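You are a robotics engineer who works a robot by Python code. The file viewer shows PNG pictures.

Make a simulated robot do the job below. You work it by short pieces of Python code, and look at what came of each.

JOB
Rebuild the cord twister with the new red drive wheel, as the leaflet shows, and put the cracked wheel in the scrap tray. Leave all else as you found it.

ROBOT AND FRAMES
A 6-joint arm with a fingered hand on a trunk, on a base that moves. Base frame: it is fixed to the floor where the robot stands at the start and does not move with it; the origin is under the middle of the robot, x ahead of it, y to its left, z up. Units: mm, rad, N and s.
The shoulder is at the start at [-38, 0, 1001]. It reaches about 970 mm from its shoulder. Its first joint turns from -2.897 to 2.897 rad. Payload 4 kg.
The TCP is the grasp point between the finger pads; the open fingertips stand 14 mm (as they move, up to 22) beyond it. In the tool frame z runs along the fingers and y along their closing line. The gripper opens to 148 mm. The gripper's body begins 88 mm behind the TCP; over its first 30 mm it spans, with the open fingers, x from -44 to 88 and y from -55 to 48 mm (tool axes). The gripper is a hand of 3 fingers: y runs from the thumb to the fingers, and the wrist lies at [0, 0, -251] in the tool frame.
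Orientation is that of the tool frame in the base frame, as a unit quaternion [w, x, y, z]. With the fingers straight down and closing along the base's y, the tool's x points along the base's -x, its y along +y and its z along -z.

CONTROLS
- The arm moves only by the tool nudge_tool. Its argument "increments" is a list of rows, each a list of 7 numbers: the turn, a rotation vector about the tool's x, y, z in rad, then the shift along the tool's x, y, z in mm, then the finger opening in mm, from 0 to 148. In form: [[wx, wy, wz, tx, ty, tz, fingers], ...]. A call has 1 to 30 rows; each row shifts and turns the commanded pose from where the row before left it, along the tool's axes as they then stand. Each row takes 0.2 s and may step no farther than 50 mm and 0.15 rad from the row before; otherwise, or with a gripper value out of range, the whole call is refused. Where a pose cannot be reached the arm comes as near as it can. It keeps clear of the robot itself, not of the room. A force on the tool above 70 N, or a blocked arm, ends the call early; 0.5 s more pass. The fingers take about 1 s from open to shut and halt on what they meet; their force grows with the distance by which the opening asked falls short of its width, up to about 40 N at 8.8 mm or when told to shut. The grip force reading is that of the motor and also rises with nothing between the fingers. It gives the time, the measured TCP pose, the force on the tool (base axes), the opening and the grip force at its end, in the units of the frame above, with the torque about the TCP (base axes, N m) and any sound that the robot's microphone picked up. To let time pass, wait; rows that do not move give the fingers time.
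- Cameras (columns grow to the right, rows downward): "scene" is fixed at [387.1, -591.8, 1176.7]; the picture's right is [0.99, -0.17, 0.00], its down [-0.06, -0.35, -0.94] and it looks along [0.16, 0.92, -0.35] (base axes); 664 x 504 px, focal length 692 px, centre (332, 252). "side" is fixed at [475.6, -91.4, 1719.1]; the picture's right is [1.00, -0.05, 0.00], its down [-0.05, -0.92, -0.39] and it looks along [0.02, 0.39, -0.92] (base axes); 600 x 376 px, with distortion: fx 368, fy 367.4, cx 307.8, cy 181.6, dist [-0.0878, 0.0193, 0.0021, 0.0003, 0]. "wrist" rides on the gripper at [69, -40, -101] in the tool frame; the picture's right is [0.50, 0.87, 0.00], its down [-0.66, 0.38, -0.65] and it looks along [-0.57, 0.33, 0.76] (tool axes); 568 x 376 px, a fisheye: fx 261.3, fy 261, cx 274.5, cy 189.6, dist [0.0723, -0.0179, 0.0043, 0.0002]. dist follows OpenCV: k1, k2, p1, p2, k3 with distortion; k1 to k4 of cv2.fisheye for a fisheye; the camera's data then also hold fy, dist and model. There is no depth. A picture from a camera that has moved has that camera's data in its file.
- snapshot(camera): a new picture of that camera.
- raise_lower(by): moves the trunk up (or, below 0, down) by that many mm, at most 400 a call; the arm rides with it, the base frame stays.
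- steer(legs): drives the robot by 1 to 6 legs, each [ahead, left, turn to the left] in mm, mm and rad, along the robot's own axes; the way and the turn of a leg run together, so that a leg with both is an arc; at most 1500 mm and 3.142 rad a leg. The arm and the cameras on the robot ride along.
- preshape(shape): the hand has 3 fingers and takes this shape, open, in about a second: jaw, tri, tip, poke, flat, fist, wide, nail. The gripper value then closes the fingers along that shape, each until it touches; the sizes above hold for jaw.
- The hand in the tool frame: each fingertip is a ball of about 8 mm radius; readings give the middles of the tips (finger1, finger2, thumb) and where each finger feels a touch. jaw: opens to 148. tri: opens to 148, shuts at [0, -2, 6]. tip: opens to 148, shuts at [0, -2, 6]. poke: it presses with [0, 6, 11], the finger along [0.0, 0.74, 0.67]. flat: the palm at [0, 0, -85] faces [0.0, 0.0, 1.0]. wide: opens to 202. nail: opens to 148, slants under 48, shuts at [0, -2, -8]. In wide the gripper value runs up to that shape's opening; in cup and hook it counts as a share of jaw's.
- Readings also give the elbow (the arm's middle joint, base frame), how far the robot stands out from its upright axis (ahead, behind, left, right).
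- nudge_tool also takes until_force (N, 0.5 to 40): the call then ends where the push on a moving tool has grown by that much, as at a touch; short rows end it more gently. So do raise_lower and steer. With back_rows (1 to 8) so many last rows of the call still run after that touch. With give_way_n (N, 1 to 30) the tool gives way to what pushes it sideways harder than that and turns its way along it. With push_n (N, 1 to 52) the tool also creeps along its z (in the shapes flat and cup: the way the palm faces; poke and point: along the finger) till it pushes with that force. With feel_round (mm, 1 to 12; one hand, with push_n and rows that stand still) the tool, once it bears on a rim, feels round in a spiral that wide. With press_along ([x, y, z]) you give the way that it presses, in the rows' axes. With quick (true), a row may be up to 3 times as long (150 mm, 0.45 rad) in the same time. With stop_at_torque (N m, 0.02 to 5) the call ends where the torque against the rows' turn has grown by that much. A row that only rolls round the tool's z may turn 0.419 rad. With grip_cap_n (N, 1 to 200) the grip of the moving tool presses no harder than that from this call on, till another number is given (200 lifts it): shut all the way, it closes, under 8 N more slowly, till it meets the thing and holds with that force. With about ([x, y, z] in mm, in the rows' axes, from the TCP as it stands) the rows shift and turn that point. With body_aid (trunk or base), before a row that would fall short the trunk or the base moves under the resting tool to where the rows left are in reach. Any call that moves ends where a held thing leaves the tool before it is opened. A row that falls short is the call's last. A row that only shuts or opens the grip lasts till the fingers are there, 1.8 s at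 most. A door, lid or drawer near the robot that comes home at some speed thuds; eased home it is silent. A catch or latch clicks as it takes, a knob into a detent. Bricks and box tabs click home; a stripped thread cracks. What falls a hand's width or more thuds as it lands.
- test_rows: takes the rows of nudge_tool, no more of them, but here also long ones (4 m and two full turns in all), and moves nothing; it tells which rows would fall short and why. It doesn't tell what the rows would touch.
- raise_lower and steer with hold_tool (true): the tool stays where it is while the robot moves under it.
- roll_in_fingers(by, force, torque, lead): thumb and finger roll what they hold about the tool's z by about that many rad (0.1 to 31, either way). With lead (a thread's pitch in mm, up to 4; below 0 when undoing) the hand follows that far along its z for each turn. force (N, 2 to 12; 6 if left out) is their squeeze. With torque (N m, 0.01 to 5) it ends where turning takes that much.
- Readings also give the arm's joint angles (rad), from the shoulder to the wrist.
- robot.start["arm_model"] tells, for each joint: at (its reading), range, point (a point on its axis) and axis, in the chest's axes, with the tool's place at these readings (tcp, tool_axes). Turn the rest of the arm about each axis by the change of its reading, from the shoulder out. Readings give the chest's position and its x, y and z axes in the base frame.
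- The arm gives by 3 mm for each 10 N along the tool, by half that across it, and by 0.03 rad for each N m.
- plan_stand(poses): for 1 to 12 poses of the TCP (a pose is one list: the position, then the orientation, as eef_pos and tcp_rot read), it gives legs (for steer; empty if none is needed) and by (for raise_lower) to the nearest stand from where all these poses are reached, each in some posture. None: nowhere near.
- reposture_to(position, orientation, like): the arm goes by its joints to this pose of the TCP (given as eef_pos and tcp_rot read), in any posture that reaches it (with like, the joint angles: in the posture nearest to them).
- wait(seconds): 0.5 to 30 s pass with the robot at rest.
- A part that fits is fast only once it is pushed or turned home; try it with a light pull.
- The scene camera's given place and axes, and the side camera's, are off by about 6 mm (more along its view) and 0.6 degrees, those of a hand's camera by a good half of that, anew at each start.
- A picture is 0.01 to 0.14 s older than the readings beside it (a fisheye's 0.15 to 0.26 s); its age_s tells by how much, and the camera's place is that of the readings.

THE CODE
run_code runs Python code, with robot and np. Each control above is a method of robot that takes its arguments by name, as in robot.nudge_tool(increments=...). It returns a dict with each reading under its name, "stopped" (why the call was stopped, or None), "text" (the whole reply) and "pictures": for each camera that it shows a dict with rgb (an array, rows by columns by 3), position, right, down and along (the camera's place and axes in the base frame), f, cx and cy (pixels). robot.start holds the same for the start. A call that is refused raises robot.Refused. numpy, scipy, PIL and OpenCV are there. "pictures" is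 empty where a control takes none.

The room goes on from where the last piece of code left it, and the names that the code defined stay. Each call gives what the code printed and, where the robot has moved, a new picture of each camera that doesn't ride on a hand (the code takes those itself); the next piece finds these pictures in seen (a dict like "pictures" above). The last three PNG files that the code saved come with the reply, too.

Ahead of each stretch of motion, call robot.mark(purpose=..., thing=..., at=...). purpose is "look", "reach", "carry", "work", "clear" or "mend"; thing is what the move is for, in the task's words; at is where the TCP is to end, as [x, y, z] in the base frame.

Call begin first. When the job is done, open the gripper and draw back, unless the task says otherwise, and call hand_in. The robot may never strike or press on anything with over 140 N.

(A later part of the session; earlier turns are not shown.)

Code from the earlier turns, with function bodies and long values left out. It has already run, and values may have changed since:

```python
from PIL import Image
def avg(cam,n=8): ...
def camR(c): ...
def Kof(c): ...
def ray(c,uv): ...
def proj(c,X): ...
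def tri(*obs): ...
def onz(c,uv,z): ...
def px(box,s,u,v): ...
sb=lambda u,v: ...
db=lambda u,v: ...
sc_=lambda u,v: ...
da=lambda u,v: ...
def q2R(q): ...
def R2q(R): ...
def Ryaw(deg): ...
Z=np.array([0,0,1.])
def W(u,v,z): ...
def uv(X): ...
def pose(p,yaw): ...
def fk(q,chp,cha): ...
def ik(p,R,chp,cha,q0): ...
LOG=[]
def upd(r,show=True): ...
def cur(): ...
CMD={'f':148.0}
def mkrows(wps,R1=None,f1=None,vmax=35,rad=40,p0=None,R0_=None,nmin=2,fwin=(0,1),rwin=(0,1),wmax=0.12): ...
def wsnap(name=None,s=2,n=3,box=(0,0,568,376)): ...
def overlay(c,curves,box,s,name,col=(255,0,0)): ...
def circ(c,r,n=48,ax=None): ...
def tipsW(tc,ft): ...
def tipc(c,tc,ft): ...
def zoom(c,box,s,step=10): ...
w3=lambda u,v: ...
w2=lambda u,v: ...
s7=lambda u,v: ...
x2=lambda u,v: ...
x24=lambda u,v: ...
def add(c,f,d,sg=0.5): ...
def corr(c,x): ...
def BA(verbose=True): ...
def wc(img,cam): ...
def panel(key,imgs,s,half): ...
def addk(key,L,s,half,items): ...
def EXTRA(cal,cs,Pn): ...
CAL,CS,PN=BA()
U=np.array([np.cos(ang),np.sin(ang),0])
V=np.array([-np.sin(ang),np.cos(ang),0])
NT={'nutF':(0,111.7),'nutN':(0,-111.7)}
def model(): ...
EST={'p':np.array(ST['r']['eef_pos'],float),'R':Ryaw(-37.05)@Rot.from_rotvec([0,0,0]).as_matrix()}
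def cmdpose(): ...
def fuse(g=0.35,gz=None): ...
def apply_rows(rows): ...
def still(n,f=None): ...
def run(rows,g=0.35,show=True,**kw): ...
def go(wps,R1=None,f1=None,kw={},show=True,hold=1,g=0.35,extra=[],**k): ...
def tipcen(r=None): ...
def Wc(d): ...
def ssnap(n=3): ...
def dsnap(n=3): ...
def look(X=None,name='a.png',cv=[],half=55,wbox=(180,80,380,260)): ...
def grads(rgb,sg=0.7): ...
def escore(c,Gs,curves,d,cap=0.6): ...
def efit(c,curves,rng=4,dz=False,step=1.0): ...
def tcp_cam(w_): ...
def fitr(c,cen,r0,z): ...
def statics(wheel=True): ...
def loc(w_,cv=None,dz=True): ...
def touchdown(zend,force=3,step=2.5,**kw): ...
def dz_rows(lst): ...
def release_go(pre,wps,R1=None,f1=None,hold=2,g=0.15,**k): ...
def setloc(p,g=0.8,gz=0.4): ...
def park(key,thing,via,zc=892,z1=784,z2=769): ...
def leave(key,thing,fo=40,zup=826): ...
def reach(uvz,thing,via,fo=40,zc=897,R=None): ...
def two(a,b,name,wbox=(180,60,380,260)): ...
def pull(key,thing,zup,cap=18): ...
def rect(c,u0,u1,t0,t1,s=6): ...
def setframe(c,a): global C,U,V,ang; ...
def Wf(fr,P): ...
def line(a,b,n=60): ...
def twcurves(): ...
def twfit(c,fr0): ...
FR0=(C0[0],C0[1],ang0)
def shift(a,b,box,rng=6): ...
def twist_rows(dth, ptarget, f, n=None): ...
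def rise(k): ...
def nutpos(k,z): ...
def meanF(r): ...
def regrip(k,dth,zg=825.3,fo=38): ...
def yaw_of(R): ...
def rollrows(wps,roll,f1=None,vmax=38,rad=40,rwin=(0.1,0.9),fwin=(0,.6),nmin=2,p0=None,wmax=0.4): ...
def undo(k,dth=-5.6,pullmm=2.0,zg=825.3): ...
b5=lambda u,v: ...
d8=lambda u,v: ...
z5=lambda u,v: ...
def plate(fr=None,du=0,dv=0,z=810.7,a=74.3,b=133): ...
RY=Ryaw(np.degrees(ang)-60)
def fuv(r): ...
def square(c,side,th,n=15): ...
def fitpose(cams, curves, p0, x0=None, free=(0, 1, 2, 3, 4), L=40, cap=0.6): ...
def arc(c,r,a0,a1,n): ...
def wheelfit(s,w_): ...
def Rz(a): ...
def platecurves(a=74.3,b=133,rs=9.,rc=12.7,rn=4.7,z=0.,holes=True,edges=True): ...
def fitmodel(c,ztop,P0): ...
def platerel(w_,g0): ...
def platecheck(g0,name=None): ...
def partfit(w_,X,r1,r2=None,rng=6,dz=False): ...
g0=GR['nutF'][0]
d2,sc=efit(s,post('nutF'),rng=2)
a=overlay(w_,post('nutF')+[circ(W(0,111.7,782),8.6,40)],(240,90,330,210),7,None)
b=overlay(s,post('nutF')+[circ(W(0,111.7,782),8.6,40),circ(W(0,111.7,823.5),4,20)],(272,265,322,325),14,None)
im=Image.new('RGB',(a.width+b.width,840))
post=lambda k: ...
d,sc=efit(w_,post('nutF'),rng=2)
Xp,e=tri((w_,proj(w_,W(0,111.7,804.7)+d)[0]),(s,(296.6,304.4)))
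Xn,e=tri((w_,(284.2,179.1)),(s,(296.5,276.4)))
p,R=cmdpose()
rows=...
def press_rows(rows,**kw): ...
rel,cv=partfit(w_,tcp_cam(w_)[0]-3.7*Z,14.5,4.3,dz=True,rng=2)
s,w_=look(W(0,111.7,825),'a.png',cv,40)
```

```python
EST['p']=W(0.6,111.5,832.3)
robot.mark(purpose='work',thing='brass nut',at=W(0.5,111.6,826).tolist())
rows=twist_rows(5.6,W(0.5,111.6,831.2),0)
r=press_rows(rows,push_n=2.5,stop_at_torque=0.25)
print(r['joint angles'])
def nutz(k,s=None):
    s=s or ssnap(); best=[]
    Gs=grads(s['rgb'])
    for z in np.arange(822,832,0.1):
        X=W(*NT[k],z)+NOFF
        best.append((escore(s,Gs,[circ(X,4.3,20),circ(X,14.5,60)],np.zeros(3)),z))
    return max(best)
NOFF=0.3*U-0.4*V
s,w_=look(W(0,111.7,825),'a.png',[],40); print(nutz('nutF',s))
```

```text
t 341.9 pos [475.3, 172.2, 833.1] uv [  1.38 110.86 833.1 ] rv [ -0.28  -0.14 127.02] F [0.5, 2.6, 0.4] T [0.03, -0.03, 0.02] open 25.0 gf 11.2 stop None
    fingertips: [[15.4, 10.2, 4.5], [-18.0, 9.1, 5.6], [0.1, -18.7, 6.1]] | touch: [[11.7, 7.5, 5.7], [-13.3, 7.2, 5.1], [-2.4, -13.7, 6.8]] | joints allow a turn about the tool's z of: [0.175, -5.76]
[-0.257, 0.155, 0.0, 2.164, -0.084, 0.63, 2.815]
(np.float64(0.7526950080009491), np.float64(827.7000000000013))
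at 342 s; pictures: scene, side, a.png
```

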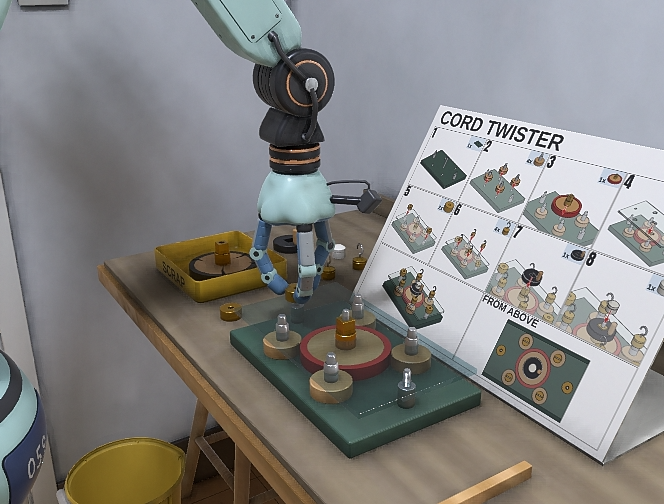

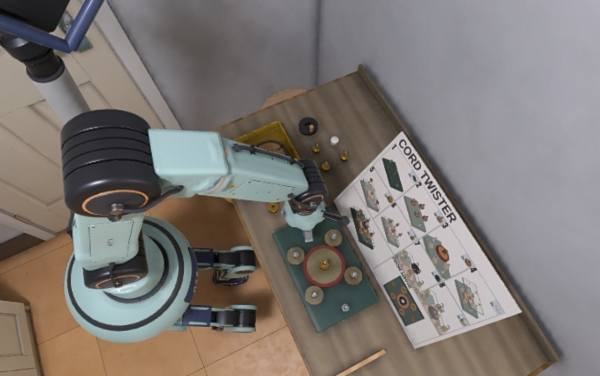

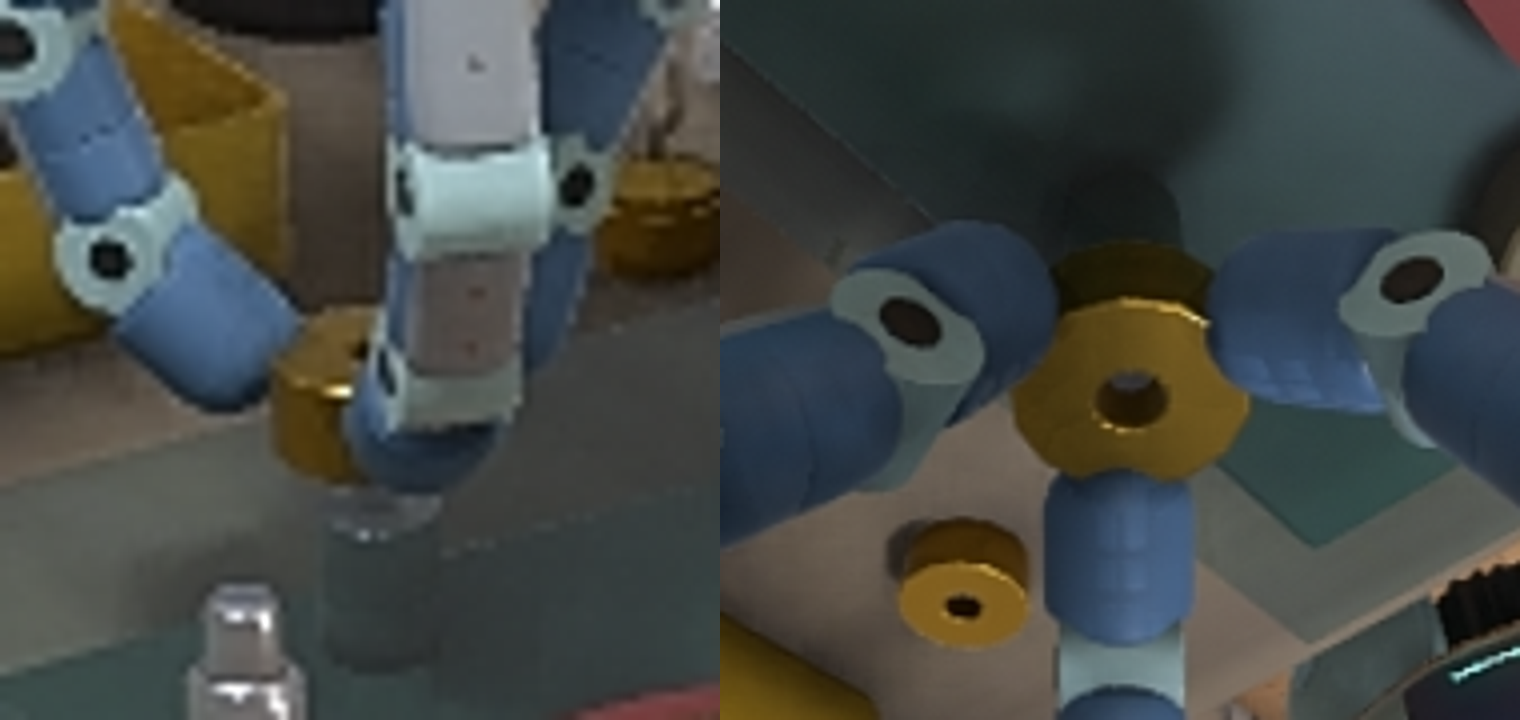

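```python
EST['p'][2]=832.0
NP={'nutF':(0.6,111.9)}
def stroke(k,ztop,dth=5.6,back=None,tq=0.2,zoff=2.0):
    back=dth if back is None else back
    rows=still(1,38)+twist_rows(-back,W(*NP[k],ztop+zoff),38)+still(3,0)
    r=run(rows,g=0,grip_cap_n=11,show=False); print('regrip',r['opening'],r['gripper_force'],meanF(r),r['stopped'],r['joint angles'][6])
    rows=twist_rows(dth,W(*NP[k],ztop+zoff-dth/2/np.pi*1.25),0)
    r=robot.nudge_tool(increments=rows,stop_at_torque=tq); apply_rows(rows); upd(r,False)
    print('stroke z',r['eef_pos'][2],'F',r['wrist_force'],'T',r['torque'],'J7',r['joint angles'][6],r['stopped'],[l for l in r['text'].split('\n') if 'heard' in l])
    return r
r=stroke('nutF',828.0)
print(nutz('nutF'))
if not r['stopped']:
    r=stroke('nutF',826.9)
s,w_=look(W(0,111.7,825),'a.png',[],40); print(nutz('nutF',s))
```

```text
regrip 24.3 7.6 [0.58 1.14 0.57] None -2.789
stroke z 828.7 F [0.5, 2.5, 0.0] T [0.06, -0.03, 0.0] J7 2.824 None []
(np.float64(0.7200605576733841), np.float64(826.300000000001))
regrip 24.7 10.8 [-0.18  0.35  0.41] None -2.793
stroke z 828.3 F [-0.6, 3.0, 0.8] T [0.01, 0.02, 0.03] J7 2.812 None []
(np.float64(0.7355488724501489), np.float64(824.8000000000006))
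at 359 s; pictures: scene, side, a.png
```

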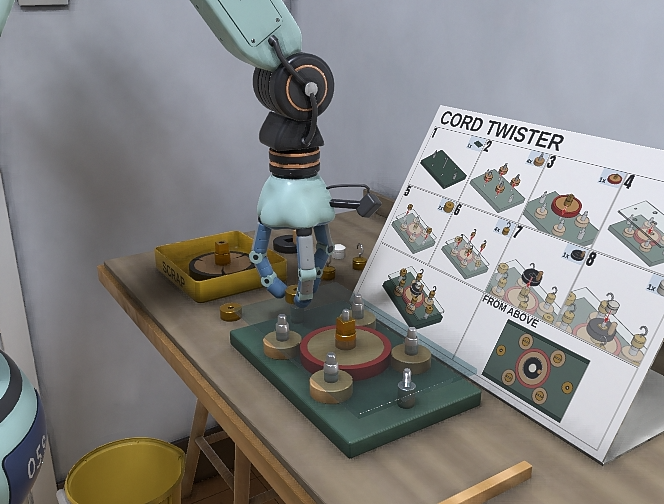

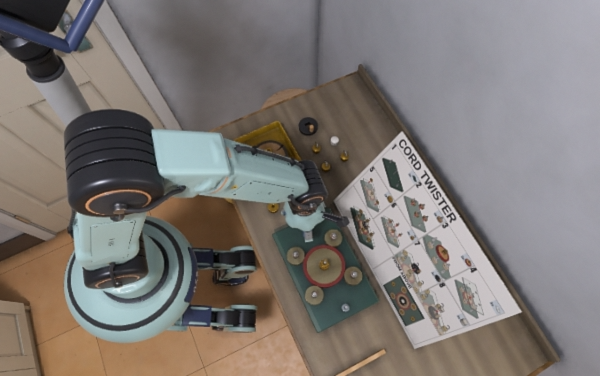

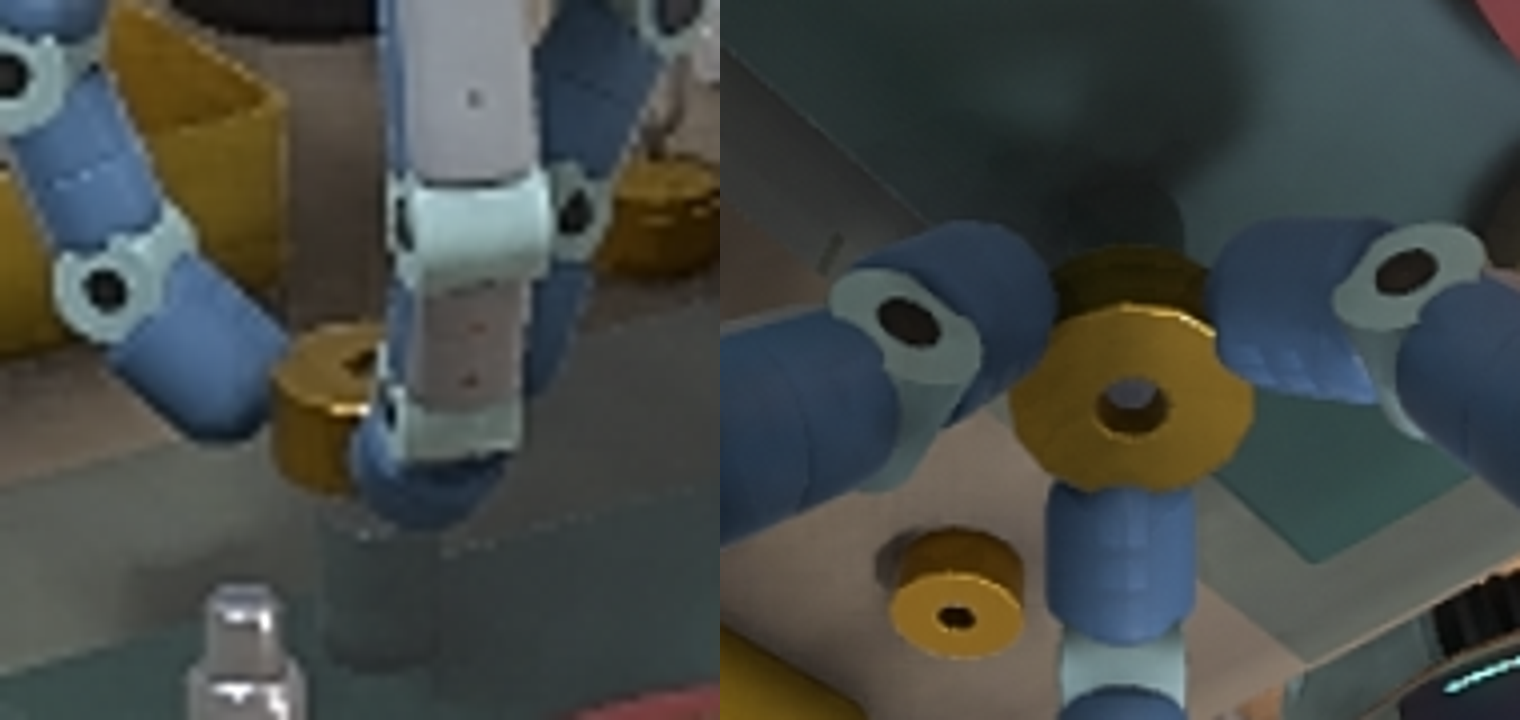

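```python
r=stroke('nutF',825.7,tq=0.15,zoff=2.2)
s,w_=look(W(0,111.7,825),'a.png',[],40); print(nutz('nutF',s)); print(r['text'])
two(g0,w_,'b.png',(245,150,325,215))
```

```text
regrip 25.2 9.3 [-0.29  0.48 -0.01] None -2.794
stroke z 825.1 F [-0.3, -0.6, -0.4] T [0.03, 0.01, 0.03] J7 2.81 None []
(np.float64(0.7030549614358444), np.float64(824.0000000000005))
t: 368.2
eef_pos: [474.6, 171.8, 825.1]
tcp_rot: [-0.001, 0.895, -0.446, -0.002]
wrist_force: [-0.3, -0.6, -0.4]
torque: [0.03, 0.01, 0.03]
opening: 24.4
gripper_force: 11.1
shape: wide
fingertips: [[16.7, 10.4, 5.5], [-19.4, 9.9, 5.6], [0.0, -19.2, 5.0]]
touch: [[11.8, 5.6, 5.7], [-13.3, 8.5, 6.1], [1.4, -13.7, 5.6]]
joint angles: [-0.255, 0.169, 0.0, 2.168, -0.079, 0.616, 2.81]
elbow: [256.4, 101.5, 1338.1]
joints allow a turn about the tool's z of: [0.175, -5.76]
trunk travel left (down, up): [-150.0, 167.0]
robot x, y, heading: [127.0, 78.0, 0.001]
stands out: [450.0, 316.0, 410.0, 260.0]
chest position: [59.6, 76.7, 1006.6]
chest axes: [[0.9806, -0.0003, -0.196], [0.0003, 1.0, 0.0], [0.196, -0.0001, 0.9806]]
at 368 s; pictures: scene, side, a.png, b.png
```

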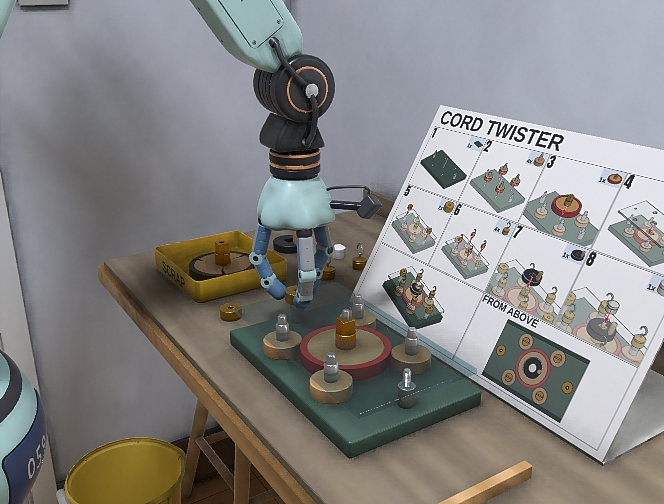

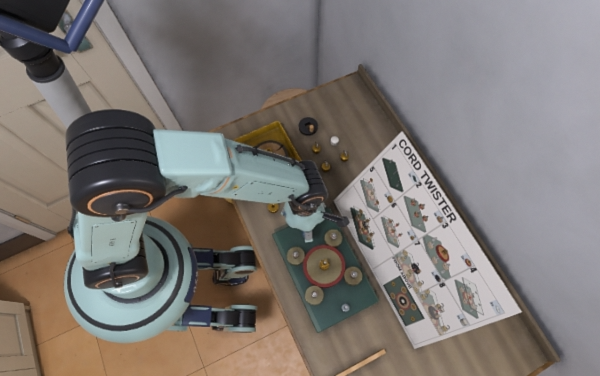

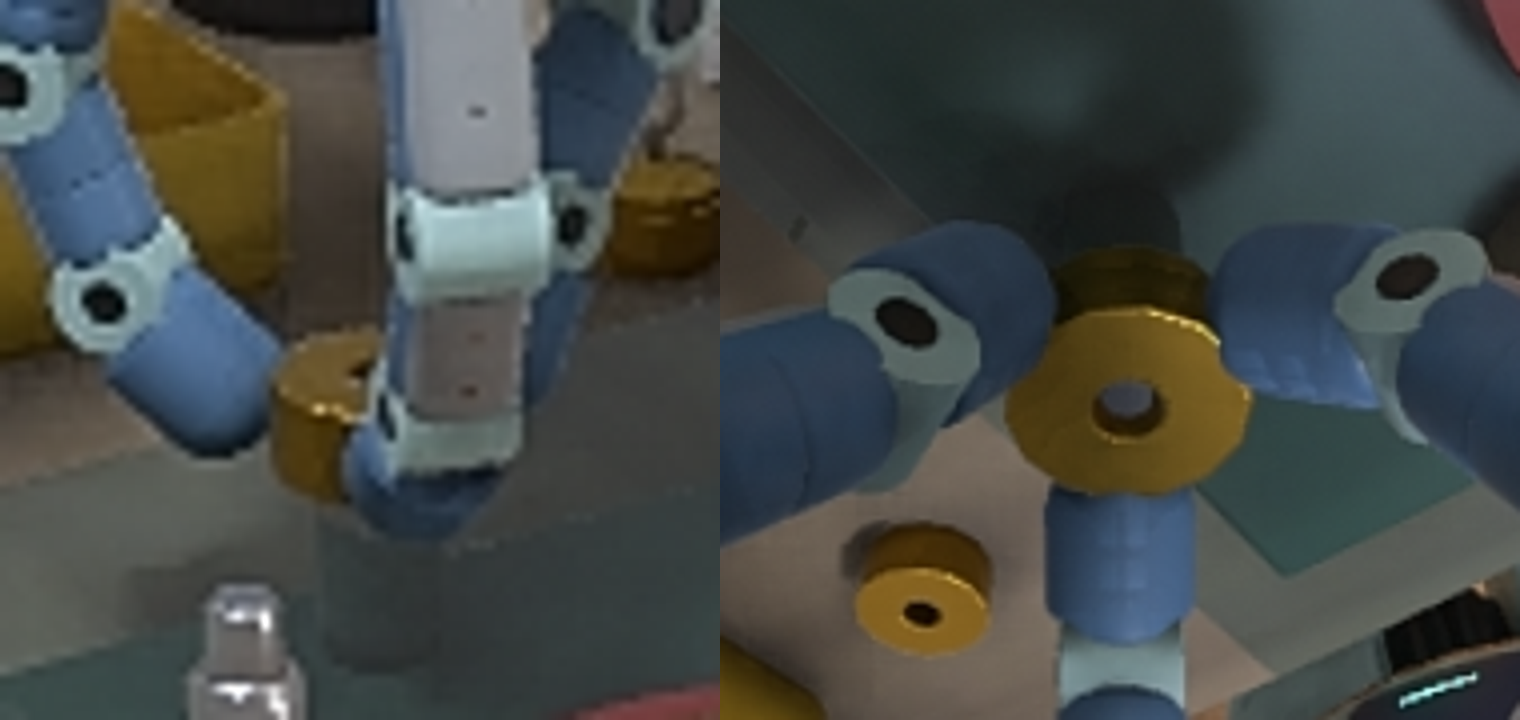

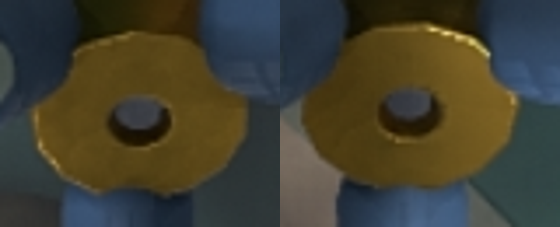

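```python
def finalstroke(k,z,back=5.6,dth=5.4,tq=0.15,step=0.27,cap=11):
    rows=still(1,38)+twist_rows(-back,W(*NP[k],z),38)+still(3,0)
    r=run(rows,g=0,grip_cap_n=cap,show=False); print('regrip',r['opening'],r['gripper_force'],meanF(r),r['stopped'],r['joint angles'][6],r['torque'])
    j0=r['joint angles'][6]; p0,R0_=cmdpose()
    rows=twist_rows(dth,W(*NP[k],z-0.6),0,n=int(np.ceil(dth/step)))
    r=robot.nudge_tool(increments=rows,stop_at_torque=tq); apply_rows(rows); upd(r)
    print('turned',r['joint angles'][6]-j0,'J7',r['joint angles'][6])
    if r['stopped']:
        EST['R']=Ryaw(yaw_of(cur()[1]))
    return r
r=finalstroke('nutF',826.9)
s,w_=look(W(0,111.7,825),'a.png',[],40); print(nutz('nutF',s)); print(r['text'])
two(g0,w_,'b.png',(245,150,325,215))
```

```text
regrip 25.9 8.2 [-0.66  0.16 -0.15] None -2.786 [0.01, -0.03, 0.01]
t 377.4 pos [473.7, 172.1, 824.4] uv [ -0.13 111.39 824.4 ] rv [  -0.44    0.15 -136.72] F [-1.0, 2.5, 0.7] T [-0.02, -0.01, 0.16] open 26.1 gf 11.5 stop stopped in row 16: the torque grew by the amount asked; the commanded pose is now the measured one
    fingertips: [[18.0, 7.7, 4.8], [-17.2, 6.3, 5.8], [-0.5, -20.0, 5.5]] | touch: [[13.7, 5.2, 4.8], [-11.4, 5.0, 5.1], [0.9, -14.9, 4.6]] | joints allow a turn about the tool's z of: [1.745, -4.014] | stopped in row 16: the torque grew by the amount asked; the commanded pose is now the measured one
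turned 3.919 J7 1.133
(np.float64(0.6566046352627686), np.float64(823.7000000000004))
t: 377.4
eef_pos: [473.7, 172.1, 824.4]
tcp_rot: [-0.001, 0.93, 0.369, -0.003]
wrist_force: [-1.0, 2.5, 0.7]
torque: [-0.02, -0.01, 0.16]
opening: 26.1
gripper_force: 11.5
shape: wide
fingertips: [[18.0, 7.7, 4.8], [-17.2, 6.3, 5.8], [-0.5, -20.0, 5.5]]
touch: [[13.7, 5.2, 4.8], [-11.4, 5.0, 5.1], [0.9, -14.9, 4.6]]
joint angles: [-0.255, 0.171, 0.0, 2.169, -0.082, 0.618, 1.133]
elbow: [256.4, 101.5, 1338.1]
joints allow a turn about the tool's z of: [1.745, -4.014]
trunk travel left (down, up): [-150.0, 167.0]
robot x, y, heading: [127.1, 78.1, 0.001]
stands out: [409.0, 316.0, 410.0, 260.0]
chest position: [59.6, 77.0, 1006.6]
chest axes: [[0.9806, -0.0002, -0.1959], [0.0002, 1.0, -0.0002], [0.1959, 0.0002, 0.9806]]
stopped in row 16: the torque grew by the amount asked; the commanded pose is now the measured one
at 377 s; pictures: scene, side, a.png, b.png
```

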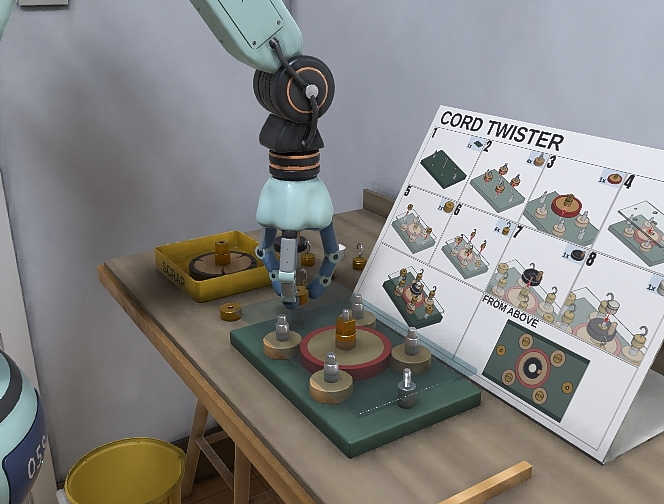

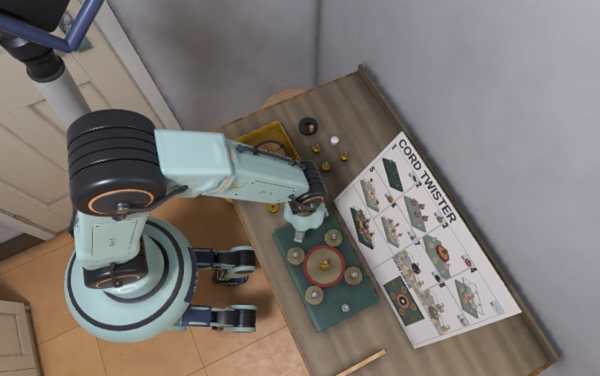

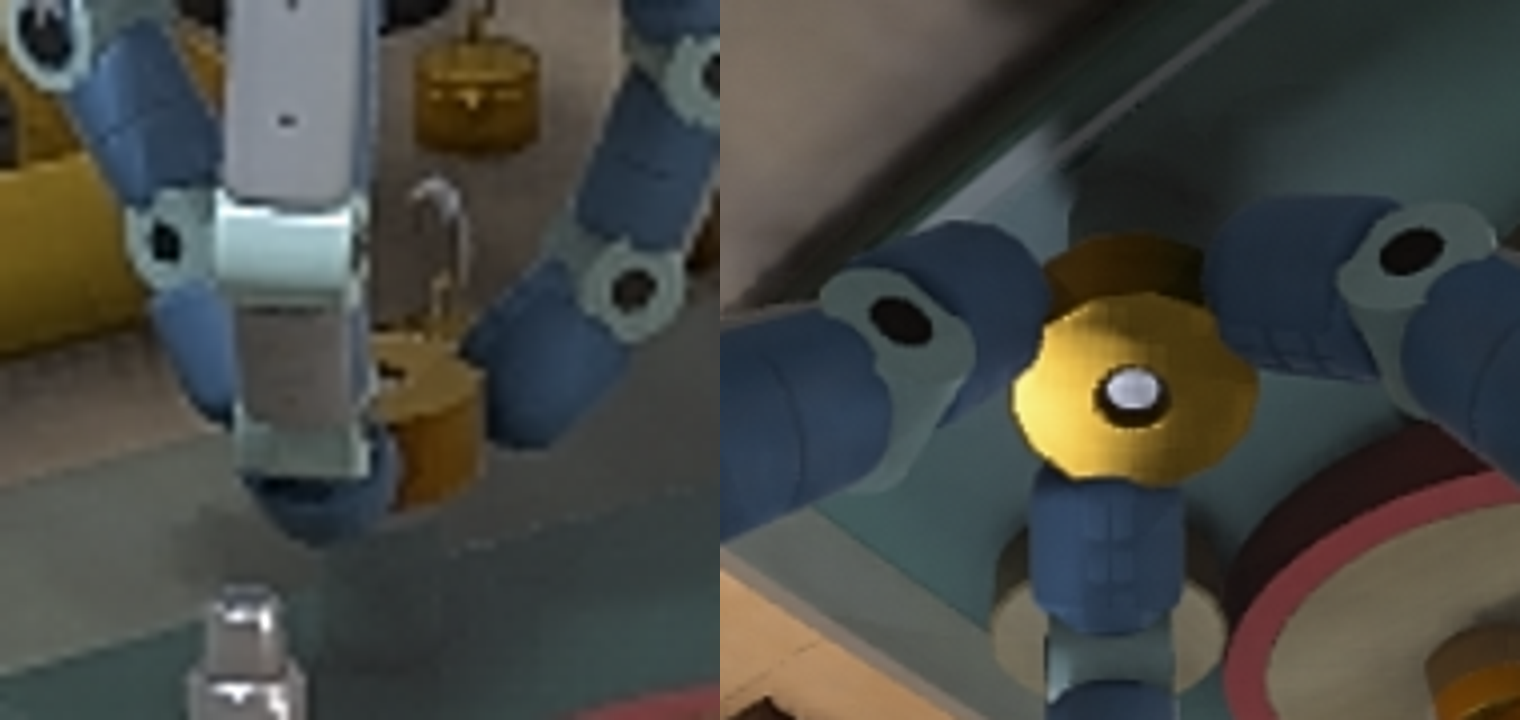

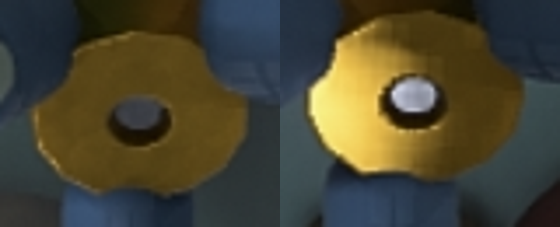

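```python
for l in LOG:
    if 130<l['t']<205: print(l['t'],l['joint angles'][6],l['torque'],l['wrist_force'],l['opening'],l['gripper_force'],l['stopped'])
```

```text
133.4 -0.606 [0.02, 0.0, 0.04] [-0.2, 1.0, -0.2] 38.0 0.0 None
135.1 -0.604 [0.0, -0.03, 0.02] [0.0, 0.2, -0.1] 24.9 6.3 None
137.0 -2.805 [-0.02, 0.01, -0.01] [1.5, -3.2, 0.8] 25.2 10.4 None
142.9 2.805 [0.04, -0.05, -0.01] [-0.9, 0.4, 0.4] 26.7 6.2 None
142.9 2.805 [0.04, -0.05, -0.01] [-0.9, 0.4, 0.4] 26.7 6.2 None
146.9 -2.806 [0.01, -0.01, -0.03] [-1.6, 2.6, -4.4] 27.2 10.0 None
152.9 2.796 [0.01, 0.02, 0.03] [-0.2, -0.1, -0.4] 24.2 9.6 None
157.0 -2.805 [-0.02, 0.01, -0.02] [-1.5, 0.5, -5.4] 24.3 9.6 None
162.8 2.801 [0.03, 0.0, 0.04] [-0.4, -0.1, 0.9] 23.8 9.9 None
166.7 -2.801 [0.0, -0.03, -0.02] [0.4, -0.9, -4.4] 23.3 9.3 None
172.3 2.8 [0.01, 0.01, 0.01] [-0.1, 0.5, -0.5] 24.6 6.9 None
176.2 -2.803 [0.0, 0.01, 0.0] [-0.7, -0.5, -0.9] 24.2 6.9 None
177.5 -2.806 [0.02, -0.01, 0.03] [-0.3, 0.6, -0.6] 22.9 11.5 None
181.4 -0.276 [-0.01, -0.04, 0.0] [-0.6, 0.3, -0.8] 24.0 12.0 None
183.0 -0.271 [-0.04, 0.05, -0.01] [0.3, -0.2, 0.8] 23.7 12.0 stopped in row 5: the force on the tool changed by as much as was asked; the commanded pose now lies on the row's line, as far along as the tool got
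185.2 -0.3 [0.01, -0.01, 0.0] [-0.6, -0.9, -0.5] 44.2 0.0 None
189.5 1.375 [-0.04, 0.01, -0.01] [0.7, 0.2, 3.3] 43.0 0.1 None
190.5 1.368 [0.03, 0.02, -0.02] [-0.1, -1.0, 0.0] 38.8 0.0 stopped in row 2: the held thing left the tool; the commanded pose is now the measured one
193.6 -2.779 [-0.01, 0.0, -0.02] [0.5, 2.7, 0.1] 23.1 7.6 None
198.9 2.824 [0.02, -0.03, 0.01] [1.5, 0.9, -0.4] 22.9 6.7 None
202.2 -2.78 [-0.01, -0.02, -0.03] [0.6, -0.8, -0.4] 22.9 6.9 None
at 377 s; pictures: none, as the robot has not moved
```

```python
EST['p']=W(0.3,111.7,826.0); EST['R']=Ryaw(-136.7)
def letgo(thing,fo,dz,pre=None):
    p,R=cmdpose(); robot.mark(purpose='clear',thing=thing,at=(p+dz*Z).tolist())
    pre=pre or [(0,fo-8),(0,fo)]
    return release_go(pre,[p+dz*Z],None,fo,hold=0,g=0,vmax=20)
letgo('brass nut',44,24)
robot.mark(purpose='reach',thing='brass nut',at=W(-51,203,778).tolist())
r=go([W(-12,135,862),W(-51,203,858),W(-51,203,800)],RY,44,vmax=30,rad=[25,35],g=0,hold=3,rwin=(0.0,0.9),wmax=0.148)
print(r['joint angles'])
w_=Wc(wsnap()); rel,cv=partfit(w_,W(-51,203,778),14.5,4.3,dz=False)
s,w_=look(W(-25,160,800),'a.png',cv); print(nutz('nutF',s),nutz('nutF',CS['S']),twfit(s,FR0))
```

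```text
t 379.5 pos [472.8, 170.7, 848.4] uv [ -1.5  110.44 848.4 ] rv [  -0.44    0.15 -136.82] F [-0.4, -0.4, -0.3] T [0.0, 0.02, -0.03] open 44.9 gf 0.2 stop None
    fingertips: [[25.9, 14.4, 5.5], [-26.8, 14.1, 5.3], [0.1, -29.9, 6.3]] | joints allow a turn about the tool's z of: [1.745, -4.014]
    read-cmd [-1.18 -1.86 -1.6 ] rows 4
t 383.2 pos [393.4, 237.3, 799.0] uv [-49.02 202.54 799.  ] rv [ -0.12   0.23 -37.56] F [0.0, -0.6, 0.6] T [0.01, 0.0, -0.02] open 45.0 gf 0.2 stop None
    mean force: [0.01, -0.05, -0.06] | fingertips: [[25.9, 14.4, 5.5], [-26.8, 14.1, 5.3], [0.1, -29.9, 6.3]] | joints allow a turn about the tool's z of: [3.142, -2.793]
    read-cmd [ 2.    0.34 -1.  ] rows 18
[-0.506, 0.154, 0.0, 2.354, -0.201, 0.475, -0.236]
part [-50.87 205.37 778.  ] score 0.96 rel uv [ -1.93   2.79 -21.11] tool [ 3.32 -0.22 21.12] tcpcam [-48.95 202.58 799.11] cmd [-51. 203. 800.]
(np.float64(0.9612980673653743), np.float64(824.4000000000005)) (np.float64(0.8503633681035263), np.float64(823.3000000000003)) (array([ 0.32, -0.18, -0.47]), np.float64(0.8576477404300304))
at 383 s; pictures: scene, side, a.png
```

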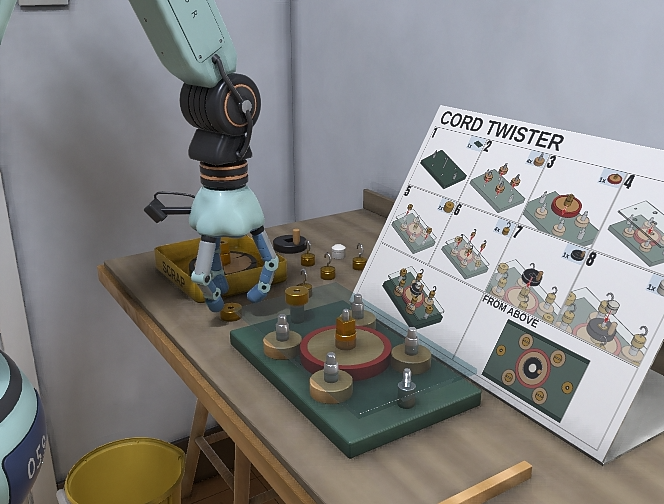

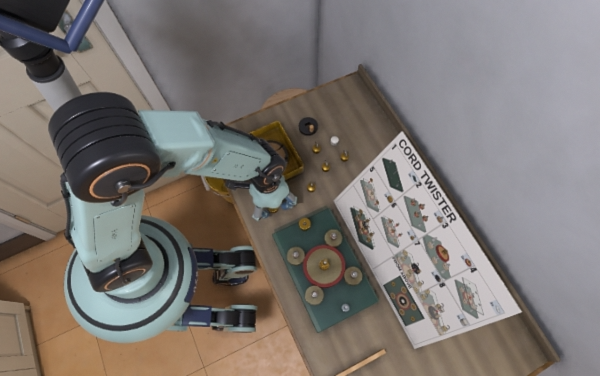

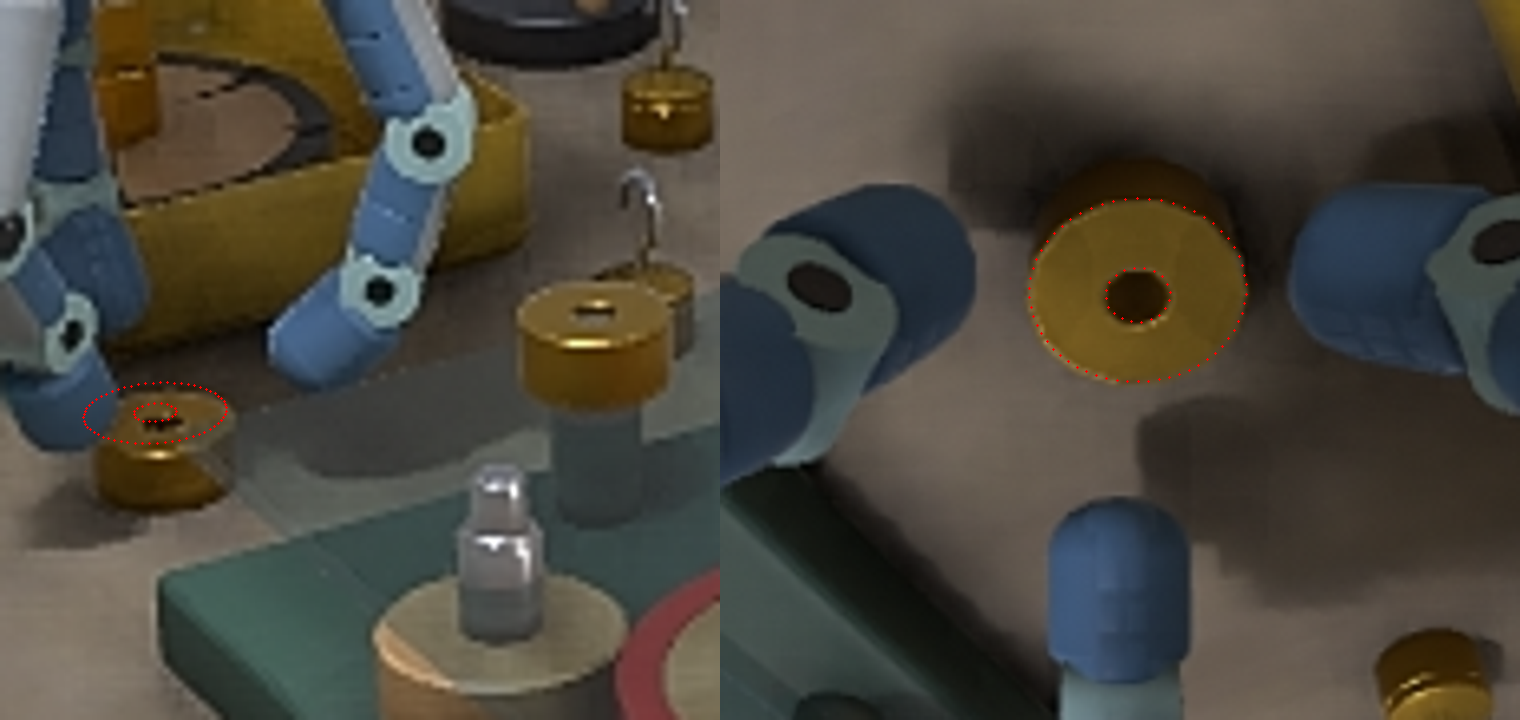

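```python
def tripart(w_,s,X,r1,r2,rng=4):
    cvf=lambda X:[circ(X,r1,60)]+([circ(X,r2,20)] if r2 else [])
    d,sc=efit(w_,cvf(X),rng=rng,dz=False); d2,sc2=efit(s,cvf(X+d),rng=3,dz=False)
    Xn,e=tri((w_,proj(w_,X+d)[0]),(s,proj(s,X+d+d2)[0])); rel=Xn-tcp_cam(w_)[0]
    print('tri',uv(Xn),e,round(sc,2),round(sc2,2),'rel uv',np.array([rel@U,rel@V,rel[2]]),'tool',cur()[1].T@rel)
    return Xn,rel
Xn,rel=tripart(w_,s,W(-50,204,777),14.5,4.3)
rel,cv=partfit(w_,W(-51,203,776.6),14.5,4.3,dz=False)
rel,cv=partfit(w_,W(-51,203,776.6),14.5,4.3,dz=True)
A=zoom(CS['S'],(275,275,320,330),14); B=zoom(s,(275,275,320,330),14)
im=Image.new('RGB',(A.width*2,A.height)); im.paste(A,(0,0)); im.paste(B,(A.width,0)); im.save('a.png')
```

```text
tri [-48.92 204.49 775.17] [0.3, 0.3] 0.96 0.89 rel uv [  0.03   1.91 -23.94] tool [ 1.57  1.05 23.94]
part [-50.02 204.96 776.6 ] score 0.96 rel uv [ -1.07   2.38 -22.51] tool [ 2.53  0.32 22.52] tcpcam [-48.95 202.58 799.11] cmd [-51. 203. 800.]
part [-50.49 205.15 777.33] score 0.96 rel uv [ -1.54   2.57 -21.78] tool [ 2.93  0.01 21.79] tcpcam [-48.95 202.58 799.11] cmd [-51. 203. 800.]
at 383 s; pictures: a.png
```

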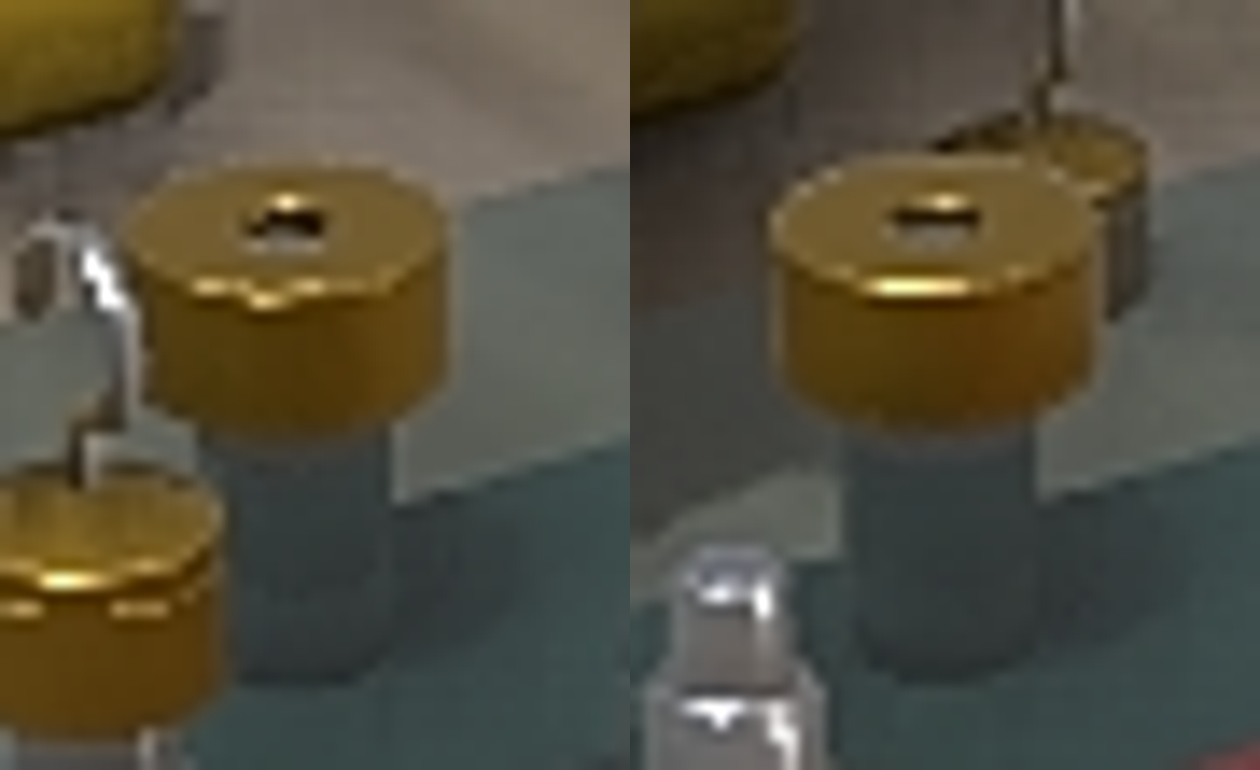

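```python
r=go([W(-50.4,204.8,792),W(-50.4,204.8,778.0)],None,44,vmax=10,rad=5,g=0,hold=1,extra=still(1,34)+still(4,0),kw=dict(grip_cap_n=11))
w_=Wc(wsnap()); rel,cv=partfit(w_,W(-50,204.7,776.5),14.5,4.3,dz=True,rng=3); print(tipcen())
ok=r['opening']>21 and len(r.get('touch',[]))==3 and abs(meanF(r)[2])<3
if ok:
    robot.mark(purpose='carry',thing='brass nut',at=W(0,-111.7,832).tolist())
    r=go([W(-50,204,882),W(0,-111.7,882),W(0,-111.7,844.5)],Ryaw(51),0,vmax=36,rad=[55,30],g=0,hold=3,rwin=(.1,.9))
    print(r['joint angles'])
    w_=Wc(wsnap()); rel,cv=partfit(w_,tcp_cam(w_)[0]-2.5*Z,14.5,4.3,dz=True,rng=2)
s,w_=look(cur()[0]-10*Z,'a.png',[],40); print(tipcen())
```

```text
t 385.8 pos [391.6, 236.3, 778.0] uv [-51.07 202.31 778.  ] rv [ -0.12   0.47 -37.7 ] F [0.1, -0.6, -0.3] T [-0.01, 0.01, -0.02] open 33.2 gf 9.4 stop None
    mean force: [-0.12, 0.05, -0.24] | fingertips: [[17.5, 10.1, 4.5], [-16.4, 8.6, 3.4], [0.2, -21.2, 3.8]] | touch: [[11.9, 6.4, 4.2], [-12.4, 7.7, 4.6], [2.1, -14.9, 4.0]] | joints allow a turn about the tool's z of: [3.142, -2.793]
    read-cmd [ 0.34 -2.55  0.  ] rows 10
part [-49.46 203.48 775.19] score 0.9 rel uv [ 0.13  0.19 -2.94] tool [0.08 0.21 2.94] tcpcam [-49.59 203.3  778.13] cmd [-50.4 204.8 778. ]
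(array([ 1.02, -1.22, 20.  ]), array([-52.66, 202.61, 774.11]))
t 390.1 pos [557.2, -37.0, 841.6] uv [  -3.87 -113.74  841.6 ] rv [ 0.36  0.24 50.82] F [0.5, -0.8, -0.9] T [0.05, -0.01, -0.01] open 31.9 gf 11.5 stop None
    mean force: [-0.24, -0.4, -0.83] | fingertips: [[18.1, 9.0, 4.3], [-15.7, 10.3, 3.8], [0.2, -21.2, 3.8]] | touch: [[13.4, 6.9, 3.1], [-10.9, 7.5, 4.5], [1.9, -15.5, 4.7]] | joints allow a turn about the tool's z of: [5.76, -0.175]
    read-cmd [-2.79 -3.38 -2.9 ] rows 21
[0.25, 0.309, 0.0, 1.859, 0.07, 0.791, -2.749]
part [  -1.81 -111.48  839.13] score 0.88 rel uv [-0.11  0.12 -2.6 ] tool [0.04 0.14 2.6 ] tcpcam [  -1.7  -111.6   841.74] cmd [   0.  -111.7  844.5]
(array([ 0.78, -1.14, 20.07]), array([  -4.05, -115.09,  837.63]))
at 390 s; pictures: scene, side, a.png
```

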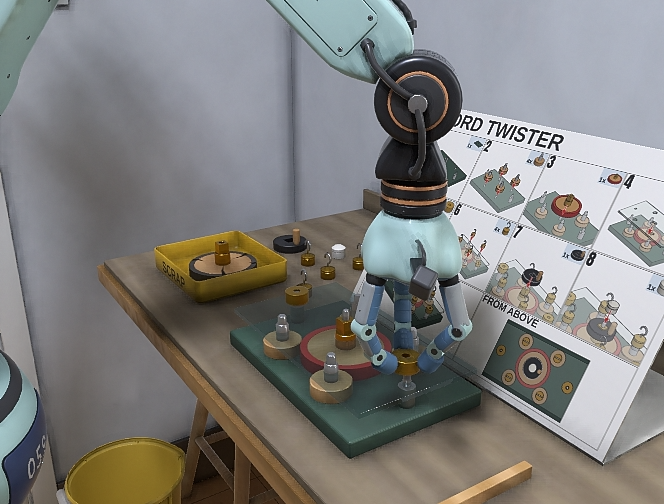

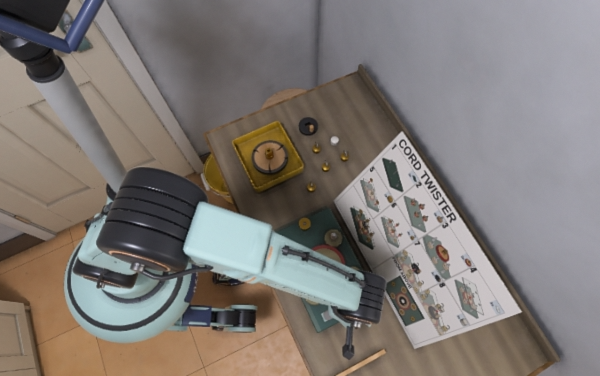

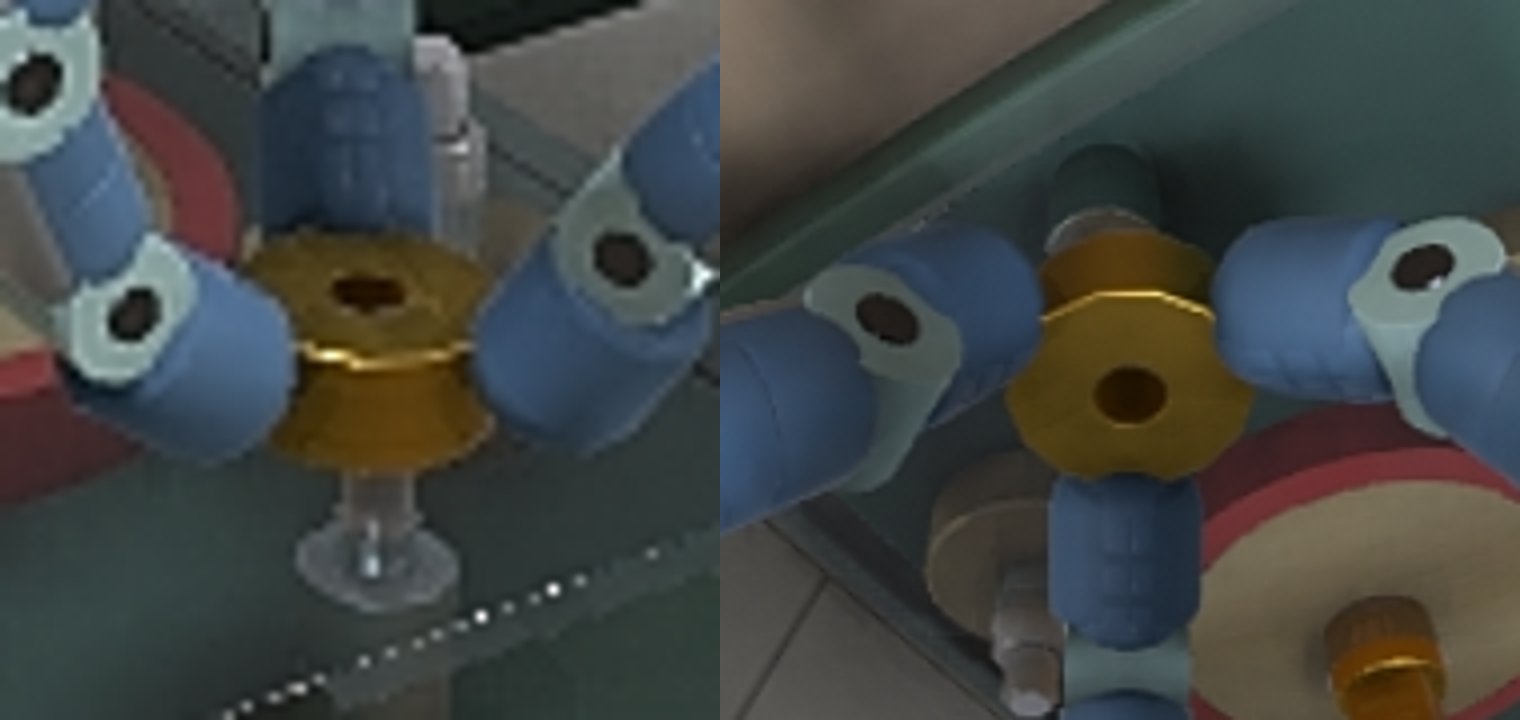

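```python
pl=loc(w_)
dl=tcp_cam(w_)[0]-pl
Xn,rel=tripart(w_,s,W(-1.8,-111.5,839.1),14.5,4.3,rng=2)
d2,sc=efit(s,post('nutN'),rng=2); print('post scene',d2@U,d2@V,sc)
d,sc=efit(w_,post('nutN')+[circ(W(0,-111.7,782),8.7,40)],rng=3); print('post wrist',d@U,d@V,sc,'loc d',dl@U,dl@V,dl[2])
# with the wrist camera corrected by the twister fit
w2=dict(w_); w2['position']=w_['position']-dl
Xn,rel=tripart(w2,s,W(-1.8,-111.5,839.1)-dl,14.5,4.3,rng=2)
cv=post('nutN')+[circ(W(0,-111.7,782),8.7,40),circ(Xn,14.5,60),circ(Xn,4.3,20)]
a=overlay(w2,cv,(240,90,330,210),7,None)
b=overlay(s,cv,(382,345,432,405),14,None)
im=Image.new('RGB',(a.width+b.width,840)); im.paste(a,(0,0)); im.paste(b,(a.width,0)); im.save('a.png')
```

```text
loc [  -2.57 -110.42  841.6 ] score 0.65 read [  -3.87 -113.74  841.6 ] cam [  -1.7  -111.6   841.74] cmd [   0.  -111.7  844.5]
tri [  -2.86 -112.64  841.3 ] [0.4, 0.4] 0.88 0.89 rel uv [-1.16 -1.04 -0.43] tool [ 1.52 -0.37  0.43]
post scene 0.28104718816028473 -0.4451845543625727 0.9076911067539679
post wrist 0.9783820164357456 -0.708928733220947 0.6694703821700297 loc d 0.87677633840133 -1.1728385442297837 0.13924327586005347
tri [  -3.56 -112.44  841.69] [0.3, 0.3] 0.88 0.89 rel uv [-0.98 -2.01  0.09] tool [ 1.82 -1.31 -0.1 ]
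at 390 s; pictures: a.png
```

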